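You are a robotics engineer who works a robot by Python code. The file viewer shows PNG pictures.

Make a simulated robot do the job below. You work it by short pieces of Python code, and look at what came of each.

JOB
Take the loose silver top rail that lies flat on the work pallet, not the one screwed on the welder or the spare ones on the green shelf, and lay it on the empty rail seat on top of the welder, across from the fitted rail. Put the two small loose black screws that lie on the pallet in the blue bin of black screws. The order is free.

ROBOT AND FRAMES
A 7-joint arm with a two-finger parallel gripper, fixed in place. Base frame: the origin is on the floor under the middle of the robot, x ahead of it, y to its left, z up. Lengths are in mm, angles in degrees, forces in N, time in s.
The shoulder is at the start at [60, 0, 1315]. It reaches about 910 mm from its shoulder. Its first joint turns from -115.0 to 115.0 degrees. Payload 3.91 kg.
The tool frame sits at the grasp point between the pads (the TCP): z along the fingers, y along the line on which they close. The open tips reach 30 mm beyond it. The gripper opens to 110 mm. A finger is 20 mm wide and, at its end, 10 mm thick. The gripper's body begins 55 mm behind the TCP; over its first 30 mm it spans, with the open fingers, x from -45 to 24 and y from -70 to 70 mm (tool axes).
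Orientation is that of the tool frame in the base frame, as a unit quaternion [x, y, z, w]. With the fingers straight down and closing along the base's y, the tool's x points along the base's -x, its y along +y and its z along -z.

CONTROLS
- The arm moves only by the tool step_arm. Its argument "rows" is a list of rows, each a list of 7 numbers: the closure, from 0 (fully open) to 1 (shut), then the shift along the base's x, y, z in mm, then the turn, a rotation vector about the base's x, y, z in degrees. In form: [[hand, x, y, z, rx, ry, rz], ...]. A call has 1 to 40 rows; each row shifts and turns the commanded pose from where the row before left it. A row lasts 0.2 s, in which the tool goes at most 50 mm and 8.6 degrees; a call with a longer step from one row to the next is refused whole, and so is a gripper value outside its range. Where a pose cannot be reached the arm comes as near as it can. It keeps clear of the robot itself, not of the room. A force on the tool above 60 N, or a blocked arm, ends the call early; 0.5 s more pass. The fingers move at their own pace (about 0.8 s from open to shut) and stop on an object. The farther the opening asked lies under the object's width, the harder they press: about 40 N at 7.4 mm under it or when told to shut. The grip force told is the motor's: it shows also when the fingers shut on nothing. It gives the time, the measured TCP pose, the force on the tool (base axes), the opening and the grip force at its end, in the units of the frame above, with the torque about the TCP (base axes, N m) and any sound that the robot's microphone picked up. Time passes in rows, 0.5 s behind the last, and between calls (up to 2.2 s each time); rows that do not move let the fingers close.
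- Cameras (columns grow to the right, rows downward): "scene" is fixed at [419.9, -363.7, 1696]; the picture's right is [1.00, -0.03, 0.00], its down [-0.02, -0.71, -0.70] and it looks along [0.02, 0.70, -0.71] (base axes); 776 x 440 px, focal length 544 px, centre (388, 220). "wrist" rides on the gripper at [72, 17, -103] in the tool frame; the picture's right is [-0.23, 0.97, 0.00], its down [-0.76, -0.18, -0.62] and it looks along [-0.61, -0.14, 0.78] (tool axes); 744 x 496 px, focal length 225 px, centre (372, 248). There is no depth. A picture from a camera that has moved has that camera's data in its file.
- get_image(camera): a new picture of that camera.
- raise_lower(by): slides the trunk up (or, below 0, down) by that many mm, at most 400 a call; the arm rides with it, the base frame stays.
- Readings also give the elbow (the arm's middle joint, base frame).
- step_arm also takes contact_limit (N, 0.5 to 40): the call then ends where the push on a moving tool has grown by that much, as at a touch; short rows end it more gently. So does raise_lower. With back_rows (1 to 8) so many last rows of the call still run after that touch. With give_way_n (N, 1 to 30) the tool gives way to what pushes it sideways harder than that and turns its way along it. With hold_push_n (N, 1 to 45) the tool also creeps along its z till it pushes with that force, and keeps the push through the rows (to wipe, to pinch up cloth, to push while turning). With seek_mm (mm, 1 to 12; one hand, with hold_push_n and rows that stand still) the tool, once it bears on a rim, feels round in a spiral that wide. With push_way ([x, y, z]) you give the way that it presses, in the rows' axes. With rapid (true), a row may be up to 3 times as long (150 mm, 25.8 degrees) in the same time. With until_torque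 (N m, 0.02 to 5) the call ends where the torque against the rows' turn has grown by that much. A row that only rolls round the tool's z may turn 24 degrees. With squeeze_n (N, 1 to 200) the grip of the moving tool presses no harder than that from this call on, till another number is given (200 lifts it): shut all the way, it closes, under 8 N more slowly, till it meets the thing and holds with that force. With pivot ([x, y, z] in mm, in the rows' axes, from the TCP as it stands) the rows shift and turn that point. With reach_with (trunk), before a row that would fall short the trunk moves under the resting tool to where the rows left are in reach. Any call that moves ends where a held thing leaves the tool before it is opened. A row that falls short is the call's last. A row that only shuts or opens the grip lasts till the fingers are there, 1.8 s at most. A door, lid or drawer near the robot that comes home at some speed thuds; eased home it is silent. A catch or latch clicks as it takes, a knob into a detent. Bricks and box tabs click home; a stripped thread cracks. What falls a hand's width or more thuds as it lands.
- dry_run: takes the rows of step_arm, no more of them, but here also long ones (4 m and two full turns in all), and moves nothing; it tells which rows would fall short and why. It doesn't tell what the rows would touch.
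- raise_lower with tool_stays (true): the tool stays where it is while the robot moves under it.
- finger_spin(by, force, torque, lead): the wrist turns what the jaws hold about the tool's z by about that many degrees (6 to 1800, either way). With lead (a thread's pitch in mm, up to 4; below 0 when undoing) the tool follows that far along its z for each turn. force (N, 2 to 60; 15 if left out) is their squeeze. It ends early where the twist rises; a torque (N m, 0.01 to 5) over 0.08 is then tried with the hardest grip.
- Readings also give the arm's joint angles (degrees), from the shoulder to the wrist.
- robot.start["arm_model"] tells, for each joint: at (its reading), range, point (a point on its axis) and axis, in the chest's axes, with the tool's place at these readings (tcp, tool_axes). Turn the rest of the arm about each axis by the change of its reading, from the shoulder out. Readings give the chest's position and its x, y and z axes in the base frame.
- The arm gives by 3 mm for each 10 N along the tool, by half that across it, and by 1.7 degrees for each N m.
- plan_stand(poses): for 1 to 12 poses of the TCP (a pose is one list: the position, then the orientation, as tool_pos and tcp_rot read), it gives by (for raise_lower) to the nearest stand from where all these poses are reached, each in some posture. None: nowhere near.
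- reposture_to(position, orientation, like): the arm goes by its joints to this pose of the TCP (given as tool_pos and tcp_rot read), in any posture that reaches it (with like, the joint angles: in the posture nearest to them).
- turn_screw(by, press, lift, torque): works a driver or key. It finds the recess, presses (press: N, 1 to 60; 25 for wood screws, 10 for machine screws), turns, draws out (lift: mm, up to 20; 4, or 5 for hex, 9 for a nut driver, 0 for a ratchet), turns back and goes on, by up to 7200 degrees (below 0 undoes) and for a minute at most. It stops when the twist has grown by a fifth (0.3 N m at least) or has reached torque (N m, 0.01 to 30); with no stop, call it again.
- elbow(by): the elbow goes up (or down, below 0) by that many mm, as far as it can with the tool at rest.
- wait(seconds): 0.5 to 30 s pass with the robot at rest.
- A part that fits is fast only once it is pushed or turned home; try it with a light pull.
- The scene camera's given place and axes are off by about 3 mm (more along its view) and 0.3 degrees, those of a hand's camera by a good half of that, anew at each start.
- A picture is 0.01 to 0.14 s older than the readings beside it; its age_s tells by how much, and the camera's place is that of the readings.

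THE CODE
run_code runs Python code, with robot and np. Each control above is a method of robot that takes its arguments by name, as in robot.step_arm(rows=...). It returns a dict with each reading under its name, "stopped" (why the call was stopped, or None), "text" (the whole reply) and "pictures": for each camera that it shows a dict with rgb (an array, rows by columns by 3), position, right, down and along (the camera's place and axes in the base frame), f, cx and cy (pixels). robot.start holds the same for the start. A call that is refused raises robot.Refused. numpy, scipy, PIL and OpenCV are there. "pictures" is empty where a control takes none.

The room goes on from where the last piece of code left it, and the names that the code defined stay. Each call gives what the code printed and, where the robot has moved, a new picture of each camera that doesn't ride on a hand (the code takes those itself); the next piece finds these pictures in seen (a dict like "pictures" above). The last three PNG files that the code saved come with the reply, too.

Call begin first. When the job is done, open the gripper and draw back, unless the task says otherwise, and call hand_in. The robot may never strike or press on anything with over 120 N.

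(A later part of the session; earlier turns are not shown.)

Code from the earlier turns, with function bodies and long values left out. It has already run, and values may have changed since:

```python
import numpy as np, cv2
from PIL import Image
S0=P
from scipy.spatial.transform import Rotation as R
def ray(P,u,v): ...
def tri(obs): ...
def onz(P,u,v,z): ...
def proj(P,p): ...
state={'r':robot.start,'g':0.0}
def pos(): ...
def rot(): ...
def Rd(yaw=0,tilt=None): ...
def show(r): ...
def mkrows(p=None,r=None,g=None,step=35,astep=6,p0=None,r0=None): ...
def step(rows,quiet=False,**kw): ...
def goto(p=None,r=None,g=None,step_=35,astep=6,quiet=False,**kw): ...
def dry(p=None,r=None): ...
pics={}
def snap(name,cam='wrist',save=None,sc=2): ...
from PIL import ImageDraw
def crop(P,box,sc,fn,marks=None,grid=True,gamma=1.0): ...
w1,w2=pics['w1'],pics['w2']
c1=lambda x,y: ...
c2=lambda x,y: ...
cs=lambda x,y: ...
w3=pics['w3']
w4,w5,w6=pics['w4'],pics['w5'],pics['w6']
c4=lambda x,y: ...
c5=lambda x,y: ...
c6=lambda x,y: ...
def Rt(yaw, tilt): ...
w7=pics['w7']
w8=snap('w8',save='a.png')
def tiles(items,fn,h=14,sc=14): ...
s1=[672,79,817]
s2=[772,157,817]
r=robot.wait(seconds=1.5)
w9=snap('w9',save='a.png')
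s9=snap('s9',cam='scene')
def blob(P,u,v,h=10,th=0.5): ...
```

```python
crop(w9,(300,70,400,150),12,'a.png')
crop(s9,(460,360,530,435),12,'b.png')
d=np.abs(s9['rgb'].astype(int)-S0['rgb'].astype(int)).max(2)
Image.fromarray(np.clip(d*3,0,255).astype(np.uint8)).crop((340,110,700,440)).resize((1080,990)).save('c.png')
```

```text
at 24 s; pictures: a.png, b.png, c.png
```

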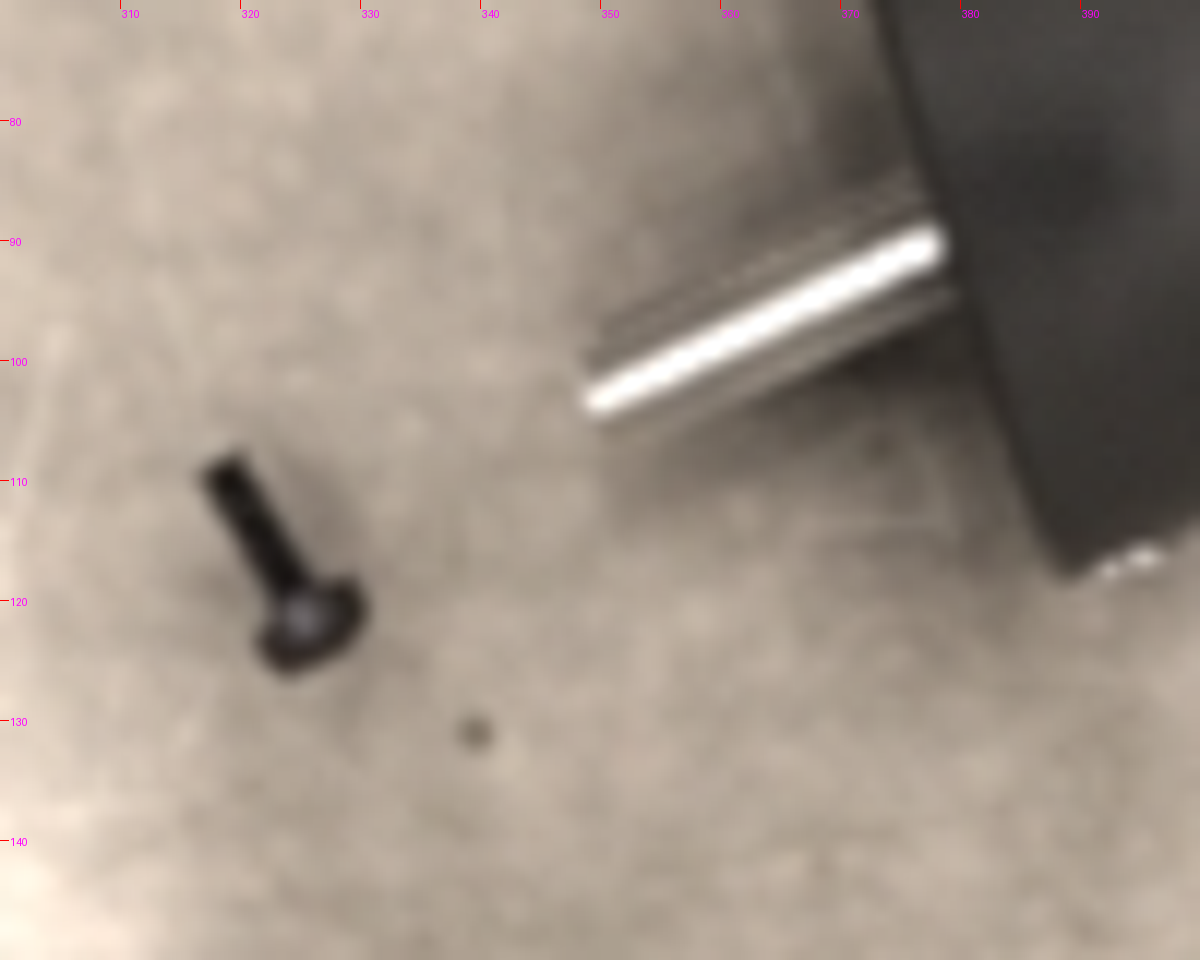

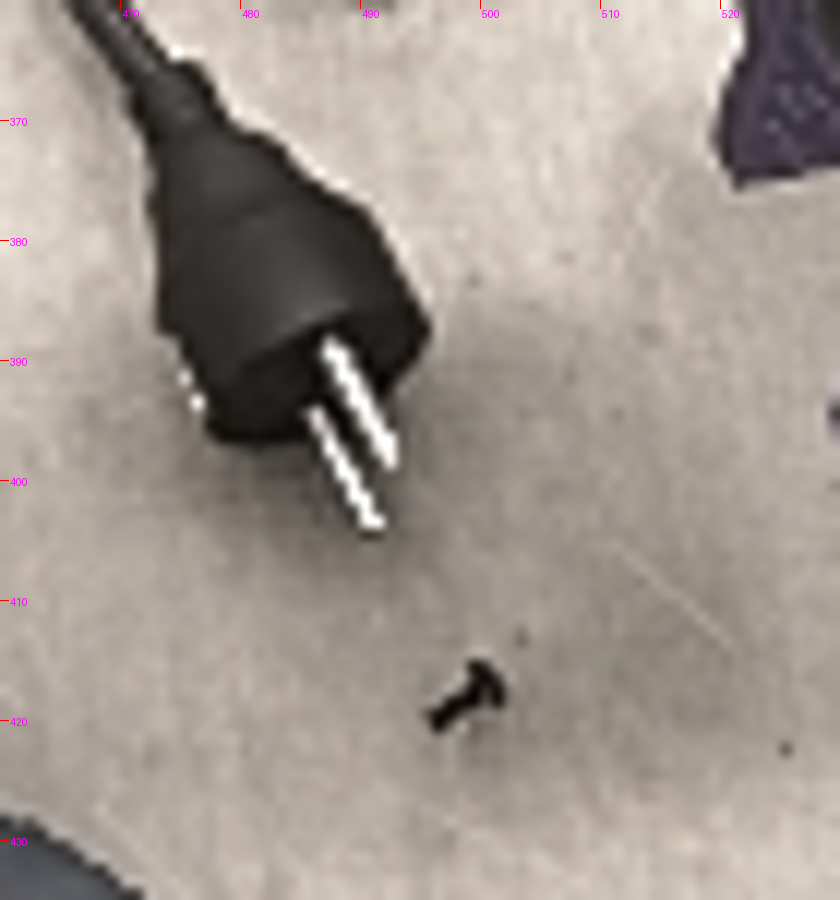

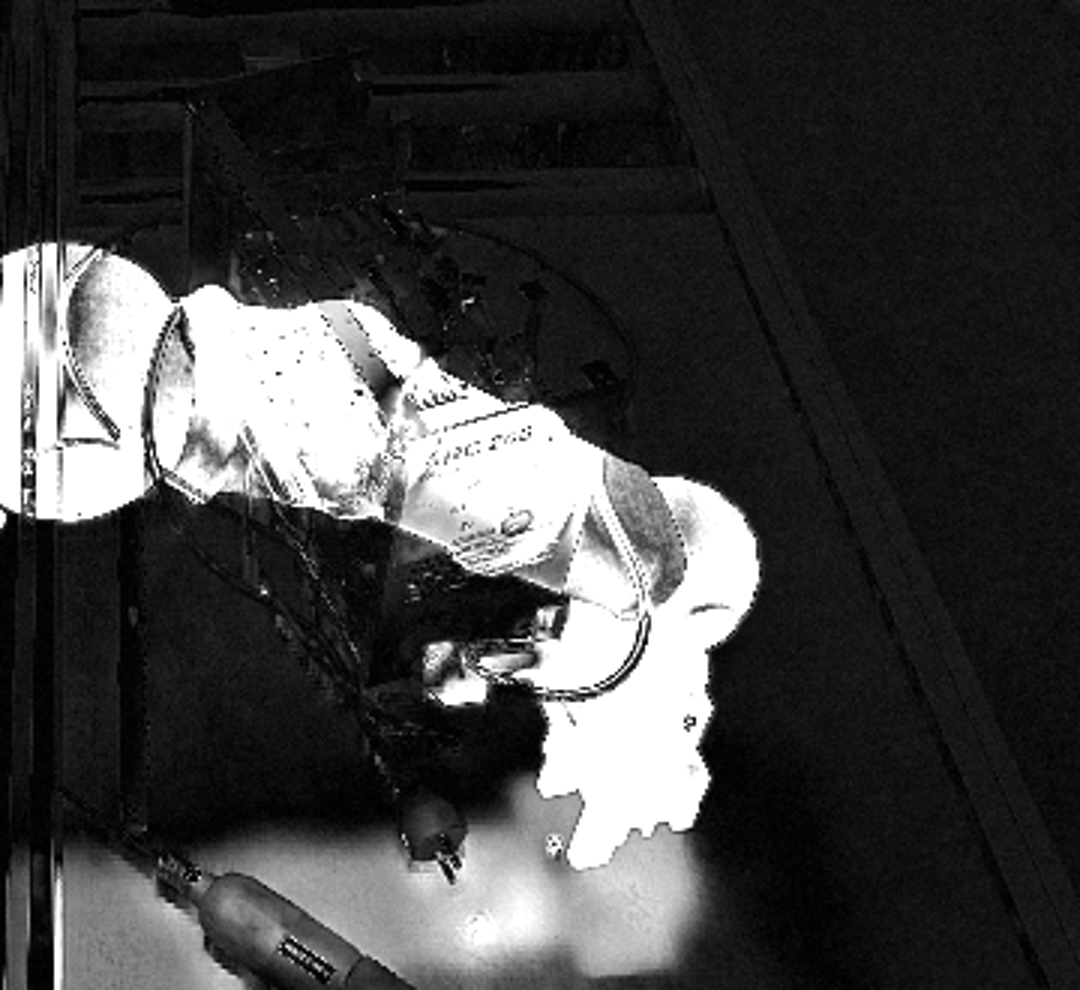

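```python
c9=lambda x,y:(w9,300+x/12,70+y/12)
cs9=lambda x,y:(s9,460+x/12,360+y/12)
print('head',tri([c9(312,625),cs9(487,684)]),'tip',tri([c9(220,465),cs9(430,724)]))
print('spot',tri([c9(476,733),cs9(521,638)]),tri([c9(476,733),(w7,341.3,114.3)]))
print('pin',tri([c9(590,400),cs9(393,465)]),tri([c9(590,385),cs9(377,527)]))
h=onz(*c9(312,625),815); t=onz(*c9(220,465),812.5); print(h,t,np.degrees(np.arctan2(*(h-t)[[1,0]])))
print(onz(*c9(270,660),815),onz(*c9(360,595),815))
```

```text
head (array([623.8,  36.4, 810.5]), [2.3, 2.3]) tip (array([615.3,  31.9, 807.9]), [2.2, 2.2])
spot (array([631. ,  45.2, 806. ]), [2.5, 2.5]) (array([629.7,  48.7, 827.9]), [0.6, 0.6])
pin (array([610.8,  57.8, 833.5]), [2.1, 2.1]) (array([611. ,  56.4, 817.3]), [2.7, 2.7])
[625.4  37.  815. ] [617.   32.5 812.5] 28.178590109959238
[627.1  34.1 815. ] [623.9  40.2 815. ]
at 24 s; pictures: none, as the robot has not moved
```

```python
def settle(t=0.6,quiet=True):
    r=robot.wait(seconds=t); state['r']=r
    if not quiet: show(r)
    return r
def fine(p,r,g=None,tol=0.6,n=3,**kw):
    for i in range(n):
        res=goto(p,r,g,quiet=True,**kw)
        if res['stopped']: return res
        settle()
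        e=np.linalg.norm(pos()-p); a=np.degrees((r*rot().inv()).magnitude())
        if e<tol and a<0.3: break
    print('fine',i,pos(),'err',(pos()-p).round(1),'ang',(rot()*r.inv()).as_rotvec(degrees=True).round(2),'open',state['r']['opening'],'F',state['r']['ft_force'])
    return res
def tool2base(P,q): return P['tp']+P['tr'].apply(q)
def tipmarks(P,op):
    return [proj(P,tool2base(P,[sx*10,sy*op/2,30])) for sx in (-1,1) for sy in (-1,1)]
fine(np.array([625,35,880.]),Rd(24),g=1-17/110,step_=20)
w10=snap('w10',save='a.png')
crop(w10,(320,150,440,260),10,'b.png',marks=tipmarks(w10,state['r']['opening']))
```

```text
fine 2 [622.5  33.2 879.4] err [-2.5 -1.8 -0.6] ang [-0.14  0.09 -0.46] open 16.8 F [0.5, -0.1, -0.2]
at 28 s; pictures: scene, a.png, b.png
```

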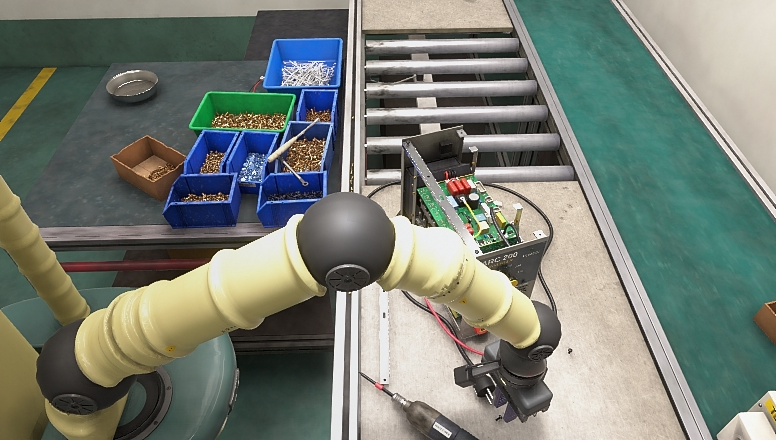

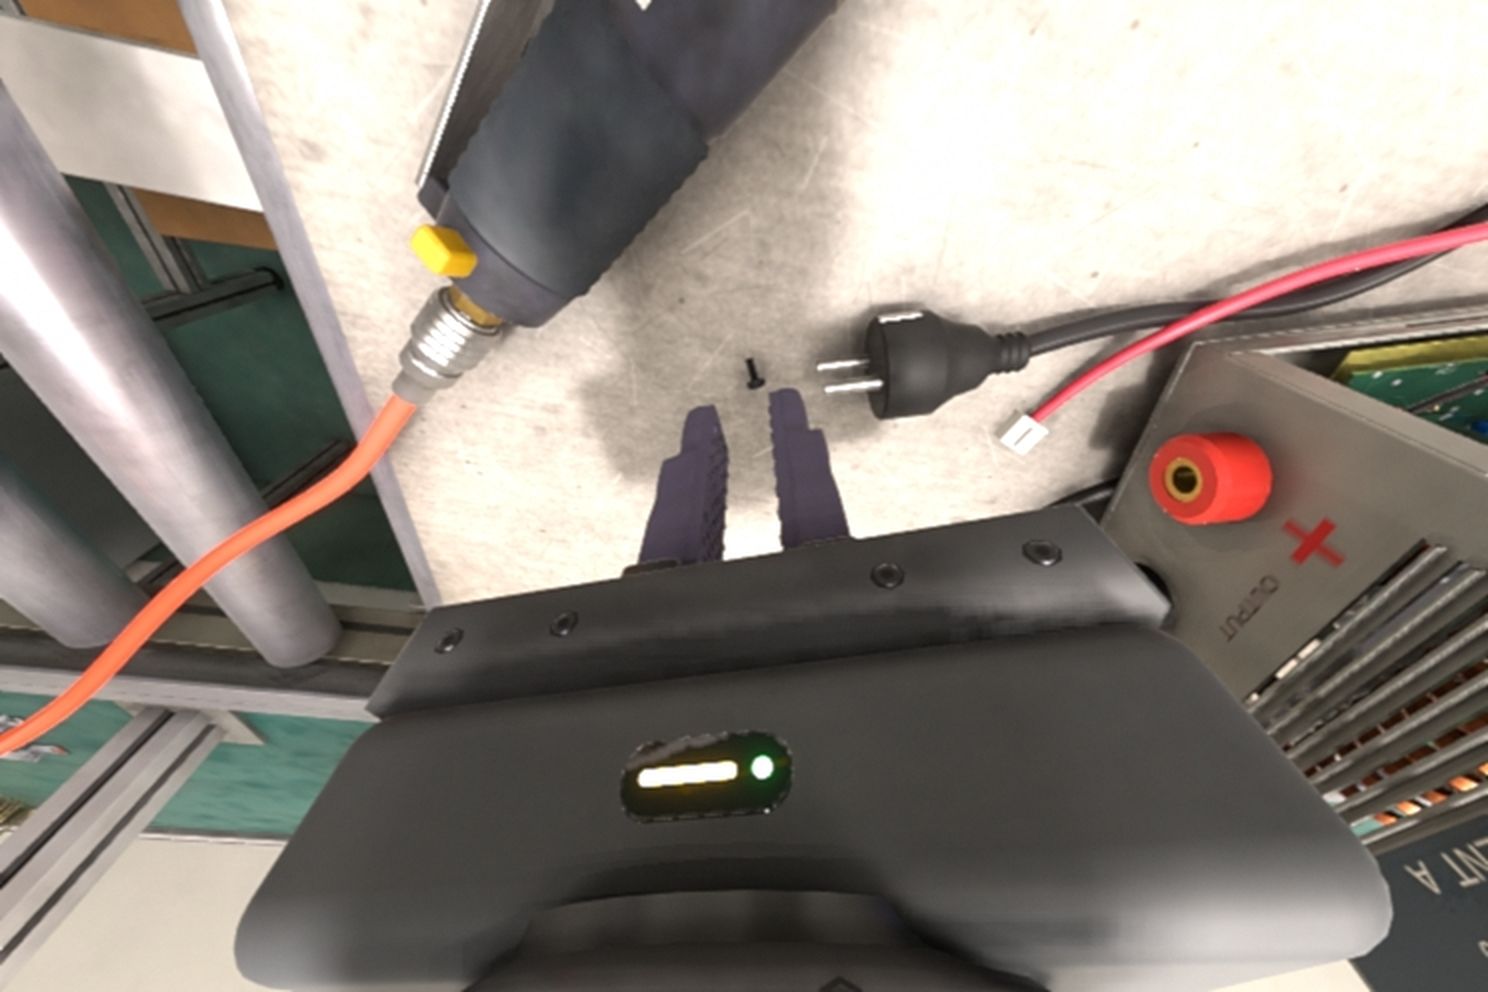

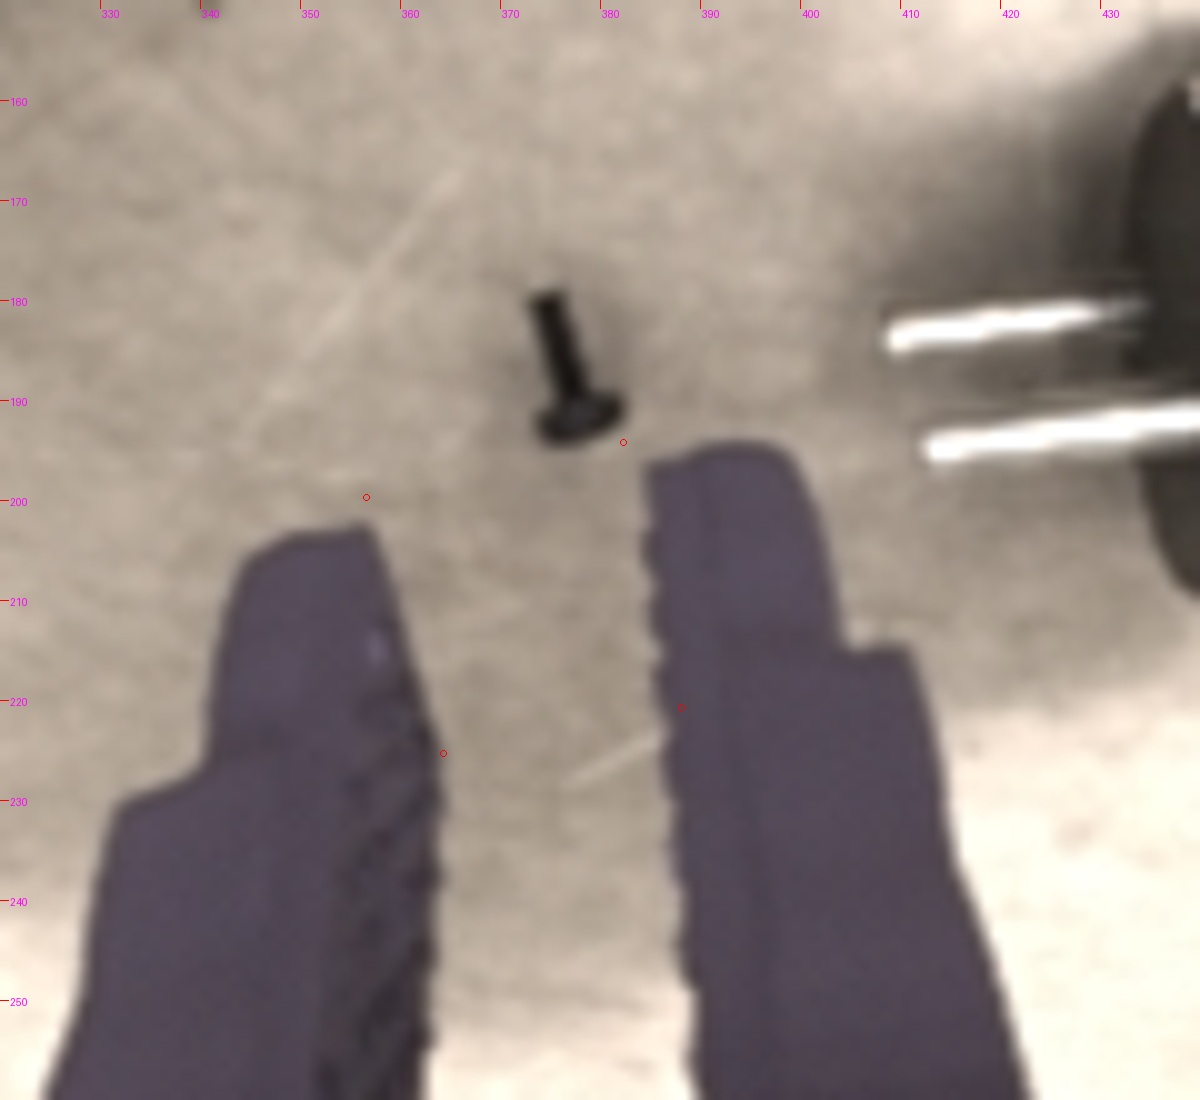

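```python
def rel(d,rv=(0,0,0),g=None,n=1,pad=0,quiet=True,**kw):
    g=state['g'] if g is None else g
    rows=[[g,*[float(x)/n for x in d],*[float(x)/n for x in rv]] for _ in range(n)]+[[g,0,0,0,0,0,0]]*pad
    return step(rows,quiet=quiet,**kw)
def st(tag=''):
    print(tag,pos(),(rot()*Rd(24).inv()).as_rotvec(degrees=True).round(2),state['r']['time_s'])
c10=lambda x,y:(w10,320+x/10,150+y/10)
print('head',tri([c10(580,417),c9(312,625)]),'tip',tri([c10(545,292),c9(220,465)]))
def headpos(z=815):
    P=snap('tmp'); u,v=proj(P,[625.4,37,815]); b=blob(P,u,v-3,h=7); return np.round(b,2),onz(P,*b,z)
st('0');print(headpos())
settle(1);st('wait');print(headpos())
for d in [(0,0,0),(1,0,0),(1,0,0),(1,0,0),(0,2,0),(0,0,0)]:
    rel(d); st(str(d)); settle(); st('   ');print('      ',headpos())
```

```text
head (array([625.1,  37.2, 813.8]), [0.6, 0.6]) tip (array([616.6,  32.7, 811.2]), [0.7, 0.7])
0 [622.5  33.2 879.4] [-0.14  0.09 -0.46] 27.5
(array([377.3 , 189.16]), array([622.1,  36.5, 815. ]))
wait [623.5  34.7 879.1] [-0.14  0.09 -0.35] 28.5
(array([376.09, 187.86]), array([622.4,  36.5, 815. ]))
(0, 0, 0) [623.5  34.6 879.1] [-0.14  0.09 -0.35] 28.8
    [623.4  34.6 879.1] [-0.14  0.09 -0.35] 29.4
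       (array([376.17, 188.02]), array([622.4,  36.5, 815. ]))
(1, 0, 0) [625.4  34.4 880.2] [-0.14  0.09 -0.35] 29.9
    [625.5  34.5 880.2] [-0.14  0.09 -0.35] 30.5
       (array([376.4 , 186.05]), array([622.1,  37.6, 815. ]))
(1, 0, 0) [625.5  34.5 880.2] [-0.14  0.09 -0.35] 30.8
    [625.5  34.5 880.2] [-0.14  0.09 -0.35] 31.4
       (array([376.35, 186.14]), array([622.3,  37.6, 815. ]))
(1, 0, 0) [627.4  34.6 880.8] [-0.14  0.09 -0.35] 31.8
    [627.2  34.6 880.7] [-0.14  0.09 -0.35] 32.4
       (array([376.71, 185.01]), array([622.5,  35.9, 815. ]))
(0, 2, 0) [626.8  36.7 880.5] [-0.14  0.09 -0.35] 33.1
    [626.8  36.8 880.6] [-0.14  0.09 -0.35] 33.7
       (array([373.56, 183.74]), array([621.7,  37.7, 815. ]))
(0, 0, 0) [626.8  36.8 880.5] [-0.14  0.09 -0.35] 33.9
    [626.8  36.9 880.5] [-0.14  0.09 -0.35] 34.5
       (array([373.55, 183.67]), array([621.8,  37.8, 815. ]))
at 35 s; pictures: scene
```

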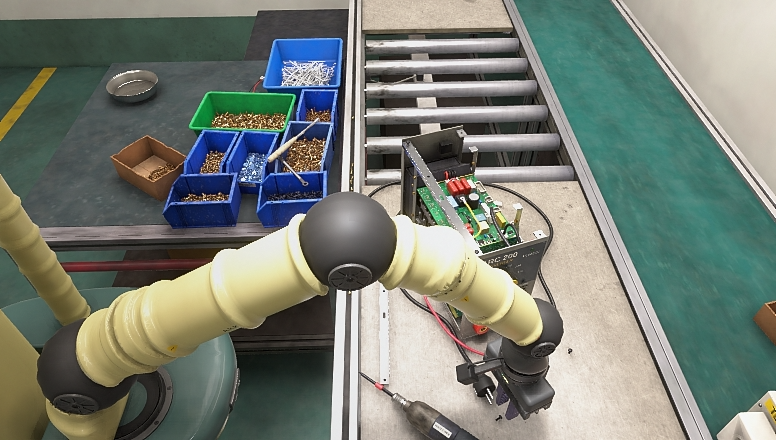

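```python
rel((-1.5,-0.7,-27),n=3); settle(1.5); st('hover')
w11=snap('w11'); crop(w11,(320,160,440,270),8,'a.png',marks=[proj(w11,[pos()[0],pos()[1],813.8])])
r=rel((0,0,-18),n=12,contact_limit=4,quiet=False)
settle(0.8,quiet=False)
w12=snap('w12'); crop(w12,(320,160,440,270),8,'b.png')
```

```text
hover [624.8  36.6 853.5] [-0.14  0.09 -0.35] 37.0
pos [625.0, 36.5, 846.7] rot [-0.205, 0.979, -0.001, -0.001] F [-0.3, 0.2, 1.1] T [0.04, 0.01, 0.01] open 16.8 gf 0.0 stop stopped in row 7: the force on the tool changed by as much as was asked; the commanded pose now lies on the row's line, as far along as the tool got
   J [-1.4, 56.1, 3.8, 85.5, -5.3, 38.6, -16.0] elbow [401.7, 8.1, 1272.7] trunk [-672.0, 318.0]
   > joints allow a turn about the tool's z of: [230.0, -190.0]
   > stopped in row 7: the force on the tool changed by as much as was asked; the commanded pose now lies on the row's line, as far along as the tool got
pos [625.0, 36.6, 846.7] rot [-0.205, 0.979, -0.001, -0.001] F [0.2, 0.4, 0.8] T [0.01, -0.02, 0.04] open 16.7 gf 0.0 stop None
   J [-1.5, 56.1, 3.8, 85.5, -5.3, 38.5, -16.0] elbow [401.7, 8.1, 1272.7] trunk [-672.0, 318.0]
   > mean force: [-0.11, -0.01, 1.19]
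at 40 s; pictures: scene, a.png, b.png
```

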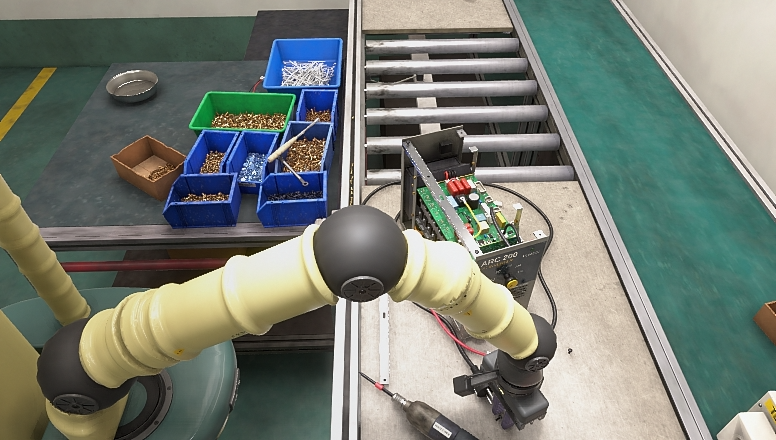

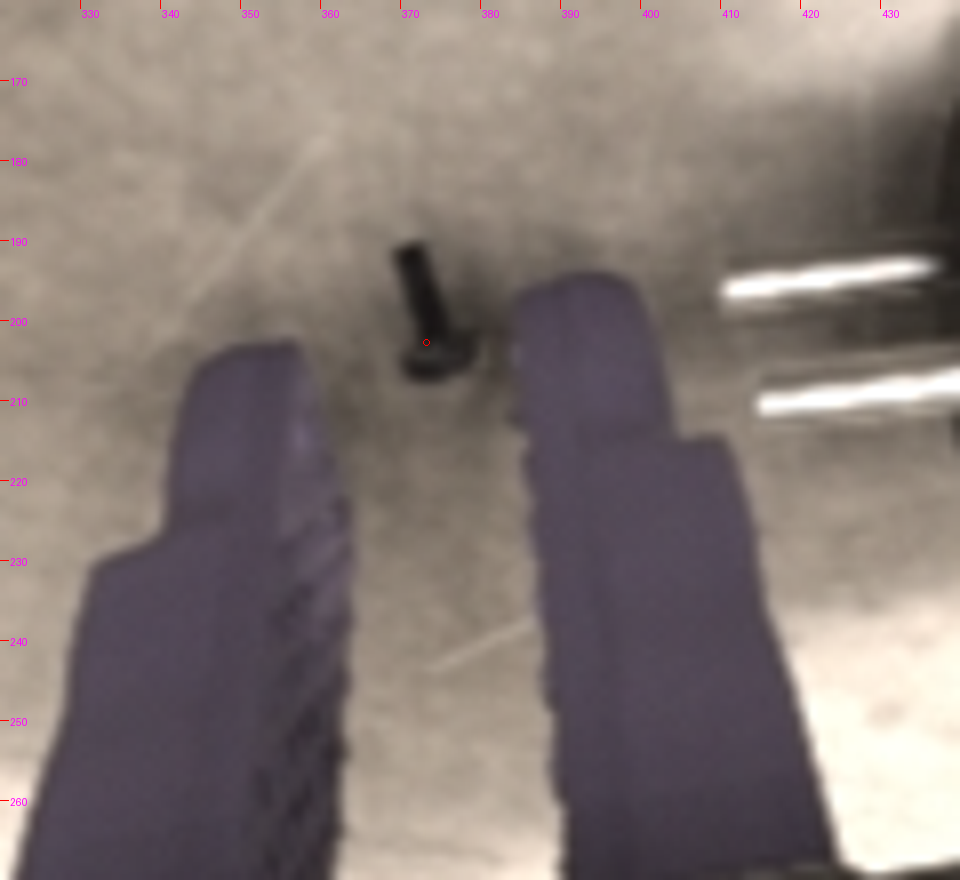

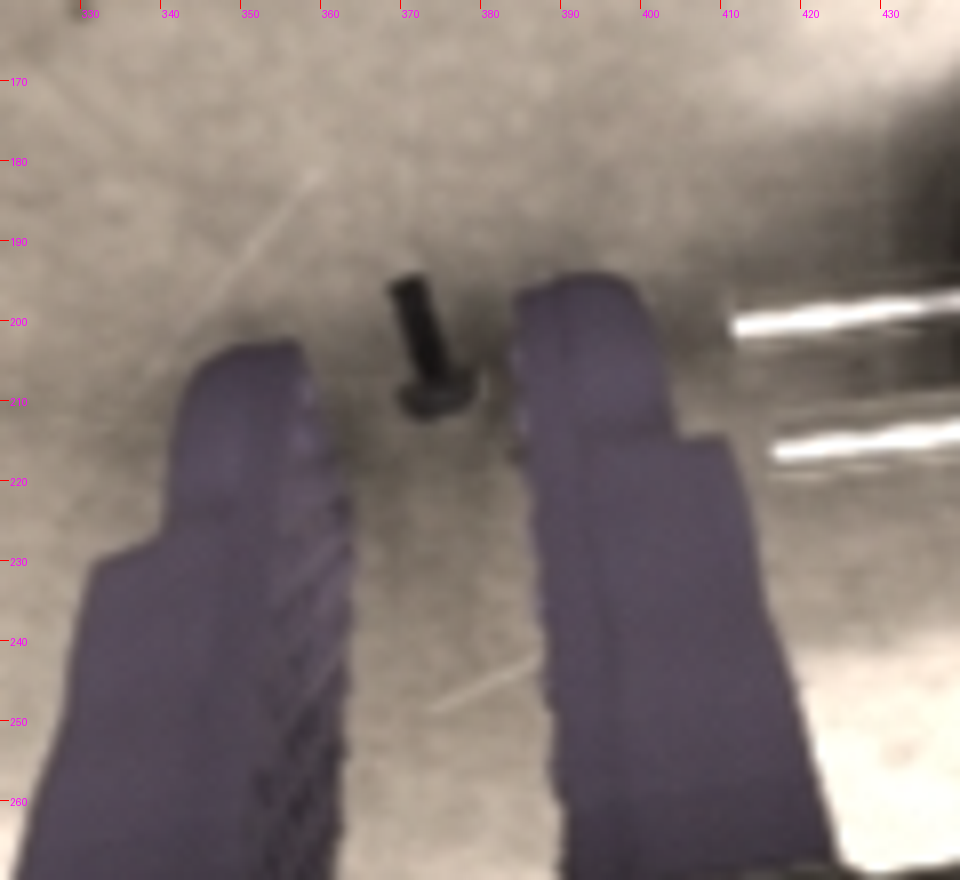

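```python
def ft(n=6):
    F=[];T=[]
    for i in range(n):
        r=settle(0.5); F.append(r['ft_force']);T.append(r['wrist_torque'])
    print('pos',pos(),'F',np.mean(F,0).round(2),'T',np.mean(T,0).round(3)); return np.mean(F,0),np.mean(T,0)
ft()
rel((0,0,-2),n=4,contact_limit=6); ft()
w13=snap('w13'); crop(w13,(320,160,500,270),7,'a.png')
```

```text
pos [625.   36.6 846.7] F [-0.07 -0.37  1.22] T [ 0.017  0.    -0.003]
pos [625.2, 36.6, 846.7] rot [-0.205, 0.979, -0.001, 0.0] F [0.2, 0.1, 1.3] T [0.01, -0.04, -0.02] open 16.7 gf 0.0 stop stopped in row 4: the force on the tool changed by as much as was asked; the commanded pose now lies on the row's line, as far along as the tool got
   J [-1.4, 56.1, 3.8, 85.5, -5.3, 38.6, -16.0] elbow [401.7, 8.1, 1272.7] trunk [-672.0, 318.0]
   > joints allow a turn about the tool's z of: [230.0, -190.0]
   > stopped in row 4: the force on the tool changed by as much as was asked; the commanded pose now lies on the row's line, as far along as the tool got
pos [625.2  36.6 846.7] F [ 0.42 -0.32  1.07] T [ 0.012  0.008 -0.013]
at 48 s; pictures: scene, a.png
```

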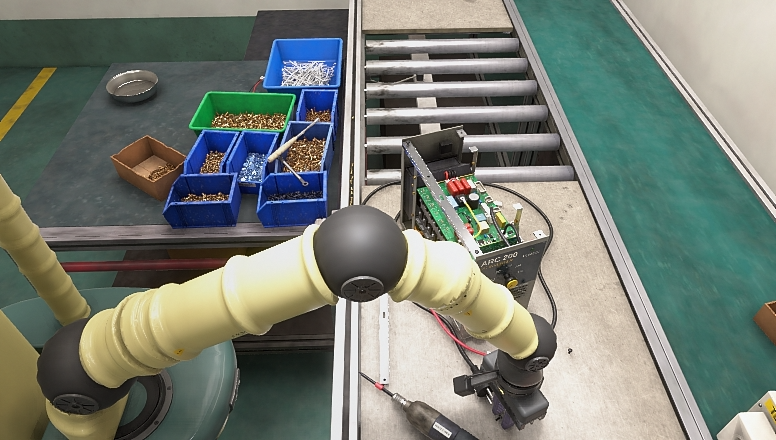

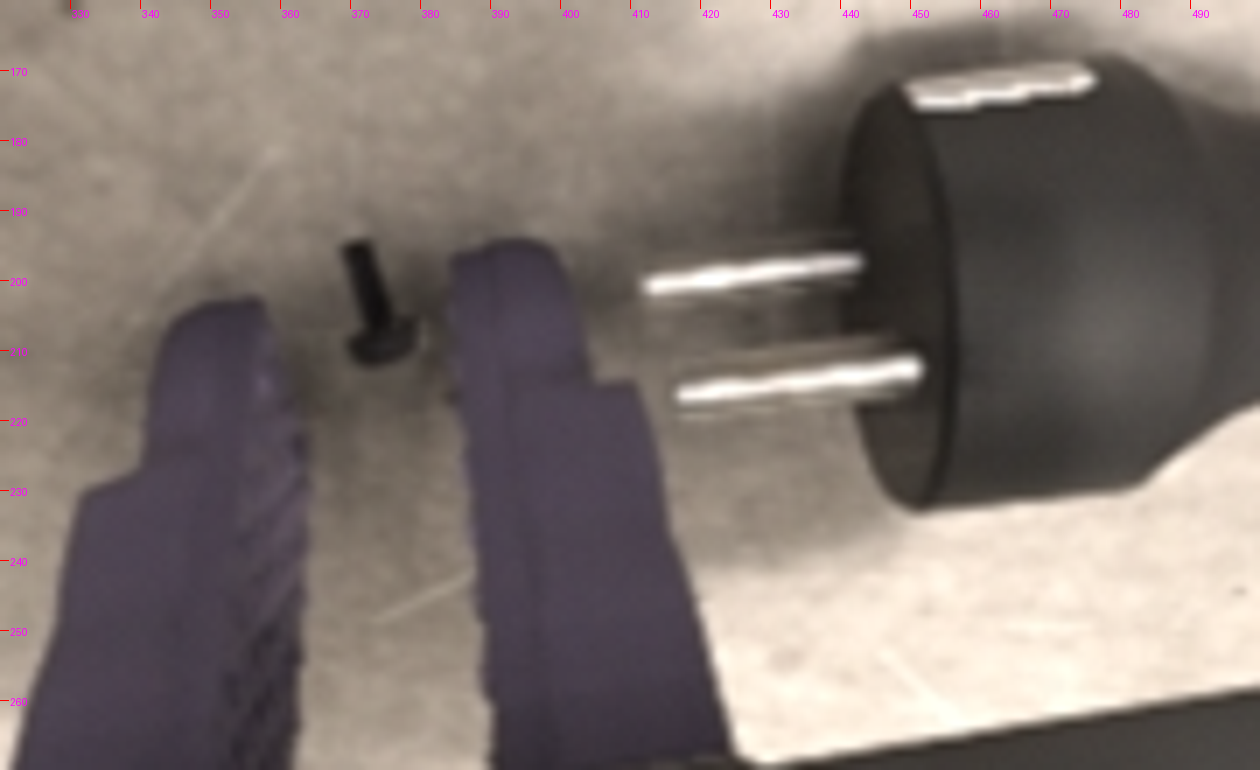

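```python
c13=lambda x,y:(w13,320+x/7,160+y/7)
print('head',tri([c13(382,340),c9(312,625),c10(580,417)]),tri([c13(382,340),c9(312,625)]))
print('tip',tri([c13(356,241),c9(220,465),c10(545,292)]))
def ortho(P,z,x0,x1,y0,y1,res=0.5):
    xs=np.arange(x0,x1,res)+res/2; ys=np.arange(y1,y0,-res)-res/2
    X,Y=np.meshgrid(xs,ys); Q=np.stack([X,Y,np.full_like(X,z)],-1)-P['position']
    Z=Q@P['along']; U=P['cx']+P['f']*(Q@P['right'])/Z-0.5; V=P['cy']+P['f']*(Q@P['down'])/Z-0.5
    return cv2.remap(P['rgb'],U.astype(np.float32),V.astype(np.float32),cv2.INTER_CUBIC)
def hp(a):
    g=a.astype(np.float32).mean(2); return cv2.GaussianBlur(g,(0,0),1.2)-cv2.GaussianBlur(g,(0,0),6)
def shift(a,b,m=16):
    r=cv2.matchTemplate(hp(a),hp(b)[m:-m,m:-m],cv2.TM_CCOEFF_NORMED); _,mx,_,l=cv2.minMaxLoc(r); return (l[0]-m)*0.5,-(l[1]-m)*0.5,round(mx,2)
for z in (806,809,812,815,818):
    print(z,[shift(ortho(A,z,590,640,-15,25),ortho(B,z,590,640,-15,25)) for A,B in ((w7,w9),(w9,w10),(w7,w10))],[shift(ortho(A,z,555,600,10,55),ortho(B,z,555,600,10,55)) for A,B in ((w10,w13),(w7,w13))])
```

```text
head (array([624.8,  37.5, 814.8]), [0.4, 0.7, 0.6]) (array([625. ,  37.5, 815.5]), [0.5, 0.5])
tip (array([616.3,  33.1, 812.5]), [0.6, 0.9, 0.7])
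806 [(-0.5, 2.5, 0.94), (0.0, -2.0, 0.9), (-0.5, 0.0, 0.91)] [(-0.5, -0.5, 0.94), (-1.0, -0.5, 0.91)]
809 [(-0.5, 2.0, 0.95), (0.5, -1.0, 0.88), (0.0, 1.0, 0.92)] [(-0.5, -0.5, 0.94), (0.0, 0.0, 0.93)]
812 [(-0.5, 2.0, 0.95), (1.5, -0.5, 0.9), (1.0, 1.5, 0.93)] [(-0.5, -0.5, 0.93), (0.5, 1.0, 0.93)]
815 [(-0.5, 1.5, 0.95), (2.5, 0.5, 0.88), (2.0, 2.0, 0.93)] [(0.0, -0.5, 0.93), (1.5, 1.5, 0.94)]
818 [(-0.5, 1.5, 0.94), (3.5, 1.0, 0.85), (3.0, 2.5, 0.91)] [(0.0, -0.5, 0.93), (2.0, 2.5, 0.91)]
at 48 s; pictures: none, as the robot has not moved
```

```python
def toolray(P,u,v):
    o,d=ray(P,u,v); return P['tr'].inv().apply(o-P['tp']),P['tr'].inv().apply(d)
for n,P in pics.items():
    if P['f']==225: 
        o,d=toolray(P,372,248); print(n,o.round(1),d.round(4))
crop(w1,(270,165,500,260),6,'a.png'); crop(w5,(300,170,450,260),8,'b.png')
```

```text
w1 [  72.1   16.7 -103.4] [-0.6051 -0.1418  0.7834]
w2 [  73.    15.5 -102.9] [-0.606  -0.1419  0.7827]
w3 [  72.2   17.4 -103.6] [-0.6062 -0.1412  0.7827]
w4 [  72.8   17.6 -104.1] [-0.6036 -0.144   0.7842]
w5 [  72.5   16.8 -105.1] [-0.6066 -0.1424  0.7822]
w6 [  73.1   17.9 -102.6] [-0.6051 -0.1451  0.7828]
w7 [  73.    16.6 -102.7] [-0.6084 -0.1414  0.781 ]
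w8 [  72.2   16.8 -102.7] [-0.6065 -0.1404  0.7826]
w9 [  71.5   16.5 -103.1] [-0.6085 -0.1413  0.7809]
w10 [  72.    16.5 -101.8] [-0.6086 -0.1437  0.7804]
tmp [  72.7   17.8 -102.4] [-0.6082 -0.1421  0.7809]
w11 [  71.9   16.2 -103.3] [-0.608  -0.1431  0.7809]
w12 [  72.3   16.5 -103.5] [-0.6089 -0.142   0.7805]
w13 [  72.2   16.5 -103.6] [-0.6076 -0.1419  0.7815]
at 48 s; pictures: a.png, b.png
```

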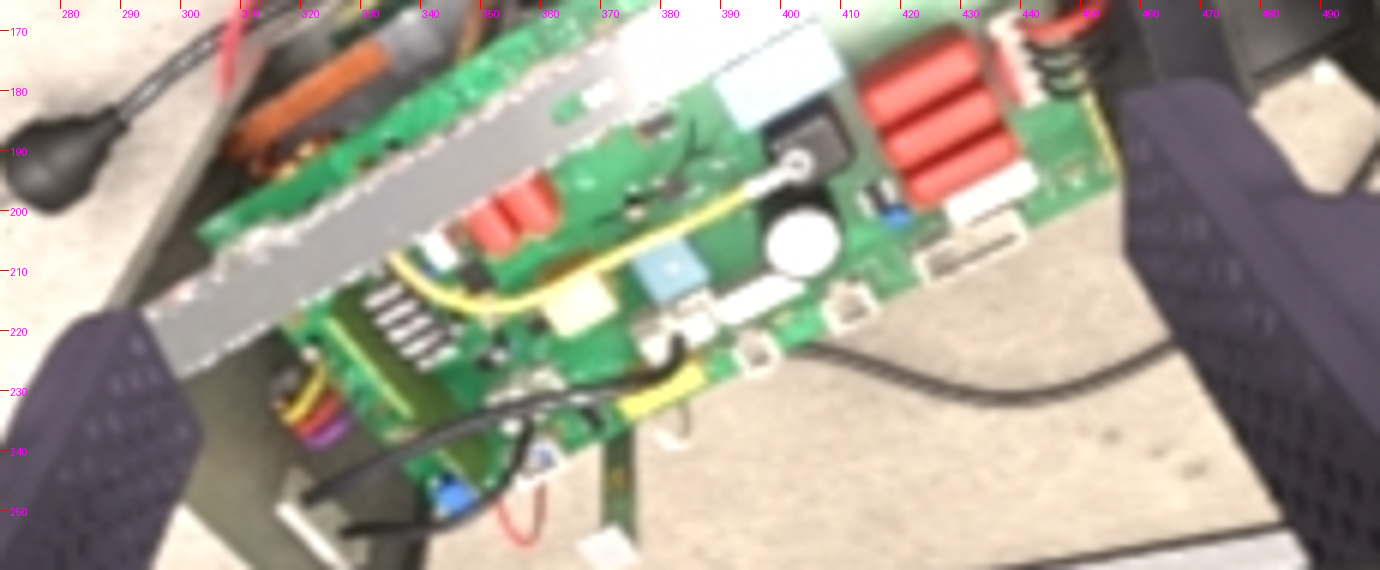

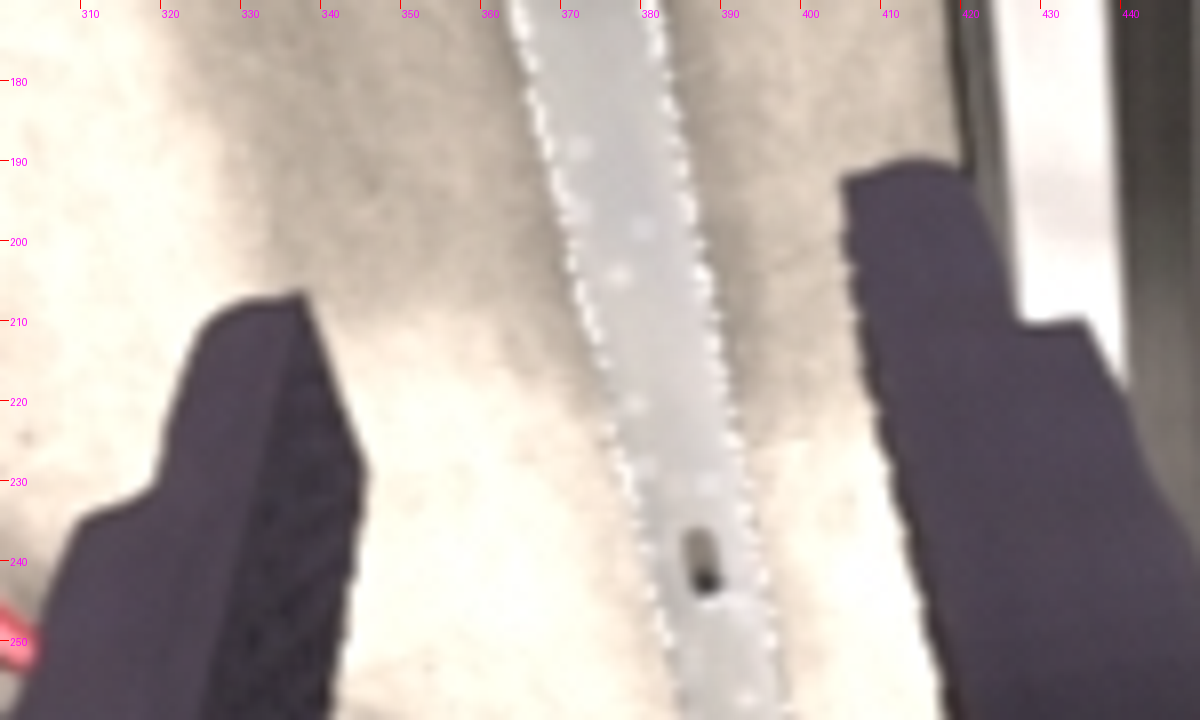

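```python
from scipy.optimize import least_squares
ws=[P for P in pics.values() if P['f']==225]
CT=dict(f=225.,cx=372.,cy=248.)
CT['position']=np.mean([P['tr'].inv().apply(P['position']-P['tp']) for P in ws],0)
M=np.mean([np.stack([P['tr'].inv().apply(P[k]) for k in('right','down','along')],1) for P in ws],0); M=R.from_matrix(M).as_matrix()
CT['right'],CT['down'],CT['along']=M.T
print(CT)
for obs in ([(-55,293,216.5),(55,457,180.5),(-21.85,337.7,206.3),(21.85,405.2,192),(-8.4,357,202.3),(8.4,384.5,196.5)],[(-55,304,237.5),(55,457.5,207),(-21.85,346,229)]):
    f=lambda q: np.concatenate([proj(CT,[q[0],q[1]+y+np.sign(y)*(q[3] if len(obs)>3 else 0),q[2]])-[u,v] for y,u,v in obs])
    s=least_squares(f,[0,0,30,0]); print(s.x.round(2),s.fun.round(1))
# step of the finger
o,d=ray(CT,411,215); print([ (o+d*(x-o[0])/d[0]).round(1) for x in (10,12)])
```

```text
{'f': 225.0, 'cx': 372.0, 'cy': 248.0, 'position': array([  72.39511866,   16.79947824, -103.17930522]), 'right': array([-2.27269695e-01,  9.73831498e-01,  8.35937986e-04]), 'down': array([-0.76156996, -0.17719766, -0.62338767]), 'along': array([-0.60692643, -0.14231375,  0.78191247])}
[ 6.27  0.33 34.27  1.11] [-0.1 -0.5  0.2  0.4  0.1  0.1 -0.3  0.1 -0.1  0.   0.2 -0.1]
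[-10.62   0.6   30.88   0.  ] [-0.5 -0.  -0.2  0.1  0.7 -0.1]
[array([10. , 22.9, -1.2]), array([12. , 22.7, -4.5])]
at 48 s; pictures: none, as the robot has not moved
```

```python
r=step([[1,0,0,0.3,0,0,0]]+[[1,0,0,0,0,0,0]]*6,squeeze_n=15)
w14=snap('w14'); crop(w14,(320,160,440,270),8,'a.png')
r=rel((0,0,30),n=4,quiet=False); settle(0.6,False)
w15=snap('w15'); crop(w15,(320,160,440,270),8,'b.png')
```

```text
pos [625.2, 36.2, 846.7] rot [-0.205, 0.979, 0.0, 0.0] F [-0.1, 0.7, 1.1] T [-0.03, 0.02, 0.03] open 6.4 gf 32.4 stop None
   J [-1.3, 56.1, 3.9, 85.5, -5.3, 38.6, -16.1] elbow [403.0, 11.6, 1271.6] trunk [-672.0, 318.0]
   > mean force: [-0.7, 0.67, 1.06]
   > joints allow a turn about the tool's z of: [230.0, -190.0]
pos [625.3, 37.0, 877.6] rot [-0.205, 0.979, 0.0, 0.0] F [0.8, 0.1, -0.1] T [0.01, -0.02, -0.02] open 6.4 gf 32.3 stop None
   J [-1.2, 53.0, 4.1, 85.7, -5.1, 41.5, -16.2] elbow [393.6, 10.8, 1290.2] trunk [-672.0, 318.0]
   > joints allow a turn about the tool's z of: [230.0, -190.0]
pos [625.1, 35.7, 876.7] rot [-0.205, 0.979, 0.0, -0.001] F [0.2, -0.2, 0.3] T [0.02, 0.02, 0.0] open 6.4 gf 32.9 stop None
   J [-1.2, 53.0, 4.1, 85.7, -5.1, 41.5, -16.2] elbow [393.6, 10.8, 1290.2] trunk [-672.0, 318.0]
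   > mean force: [-0.18, -0.01, 0.13]
at 52 s; pictures: scene, a.png, b.png
```

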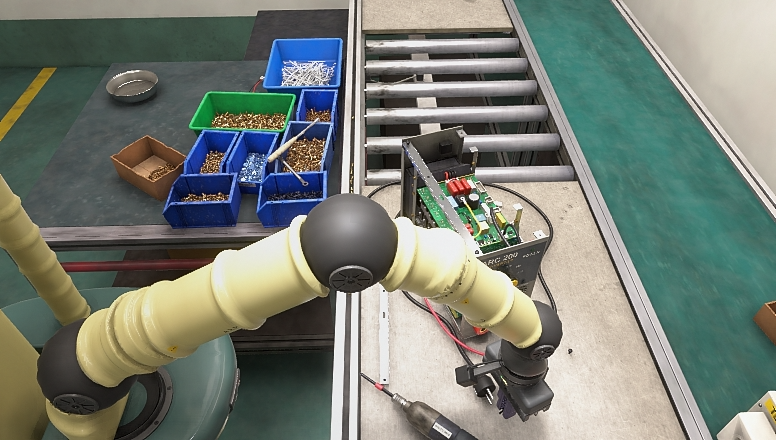

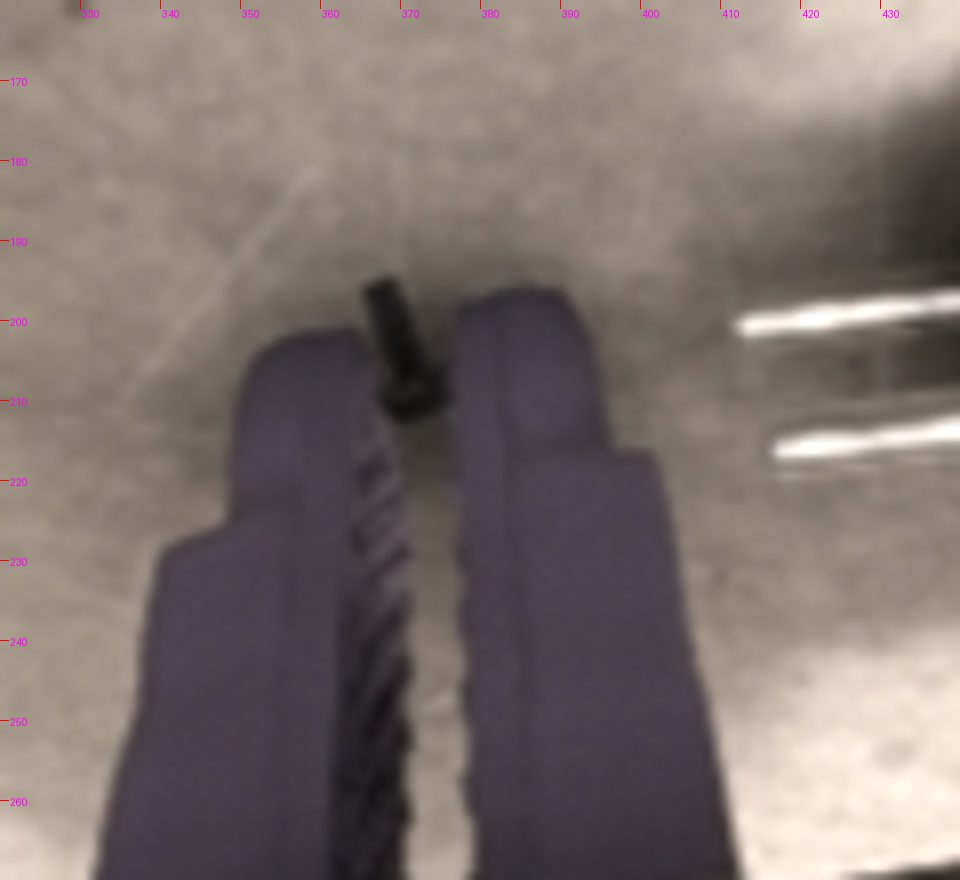

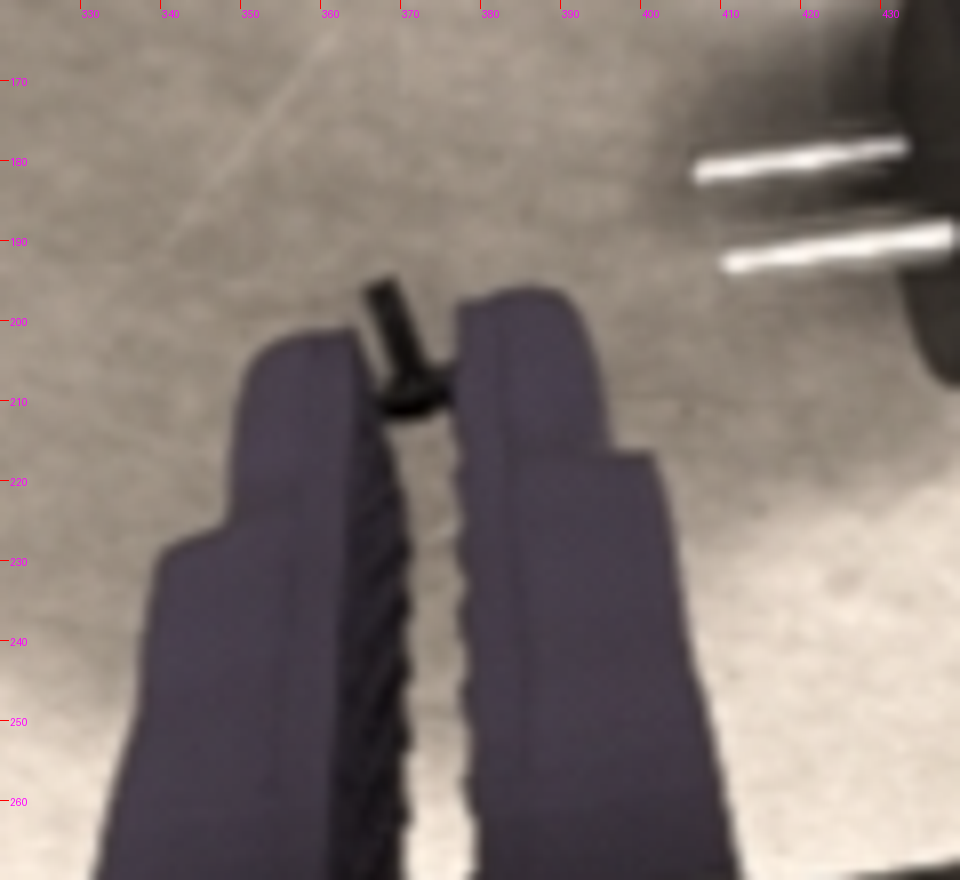

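```python
goto([610,36,1130],Rd(24),quiet=True)
goto([400,280,1130],Rd(60),quiet=True)
goto([210,580,1080],Rd(90),quiet=True)
settle(1,False)
b1=snap('b1')
goto([210,580,960],Rd(90),quiet=True); settle(1,False)
b2=snap('b2',save='a.png')
crop(b1,(280,60,480,260),6,'b.png')
crop(b2,(280,60,480,260),6,'c.png')
```

```text
pos [208.6, 580.1, 1081.3] rot [0.708, -0.707, -0.002, 0.0] F [-0.8, 0.2, -0.2] T [-0.01, 0.0, 0.01] open 6.4 gf 32.9 stop None
   J [-61.8, 44.9, 27.8, 65.5, -19.9, 73.9, -2.1] elbow [182.7, 270.0, 1340.8] trunk [-672.0, 318.0]
   > mean force: [-0.08, 0.31, -0.04]
pos [211.5, 580.5, 964.0] rot [0.708, -0.707, -0.002, 0.0] F [-0.4, -0.1, -0.2] T [0.0, 0.02, 0.02] open 6.4 gf 33.2 stop None
   J [-62.1, 51.8, 25.0, 74.4, -22.8, 58.5, 0.4] elbow [199.4, 293.4, 1298.1] trunk [-672.0, 318.0]
   > mean force: [-0.27, 0.07, 0.18]
at 62 s; pictures: scene, a.png, b.png, c.png
```

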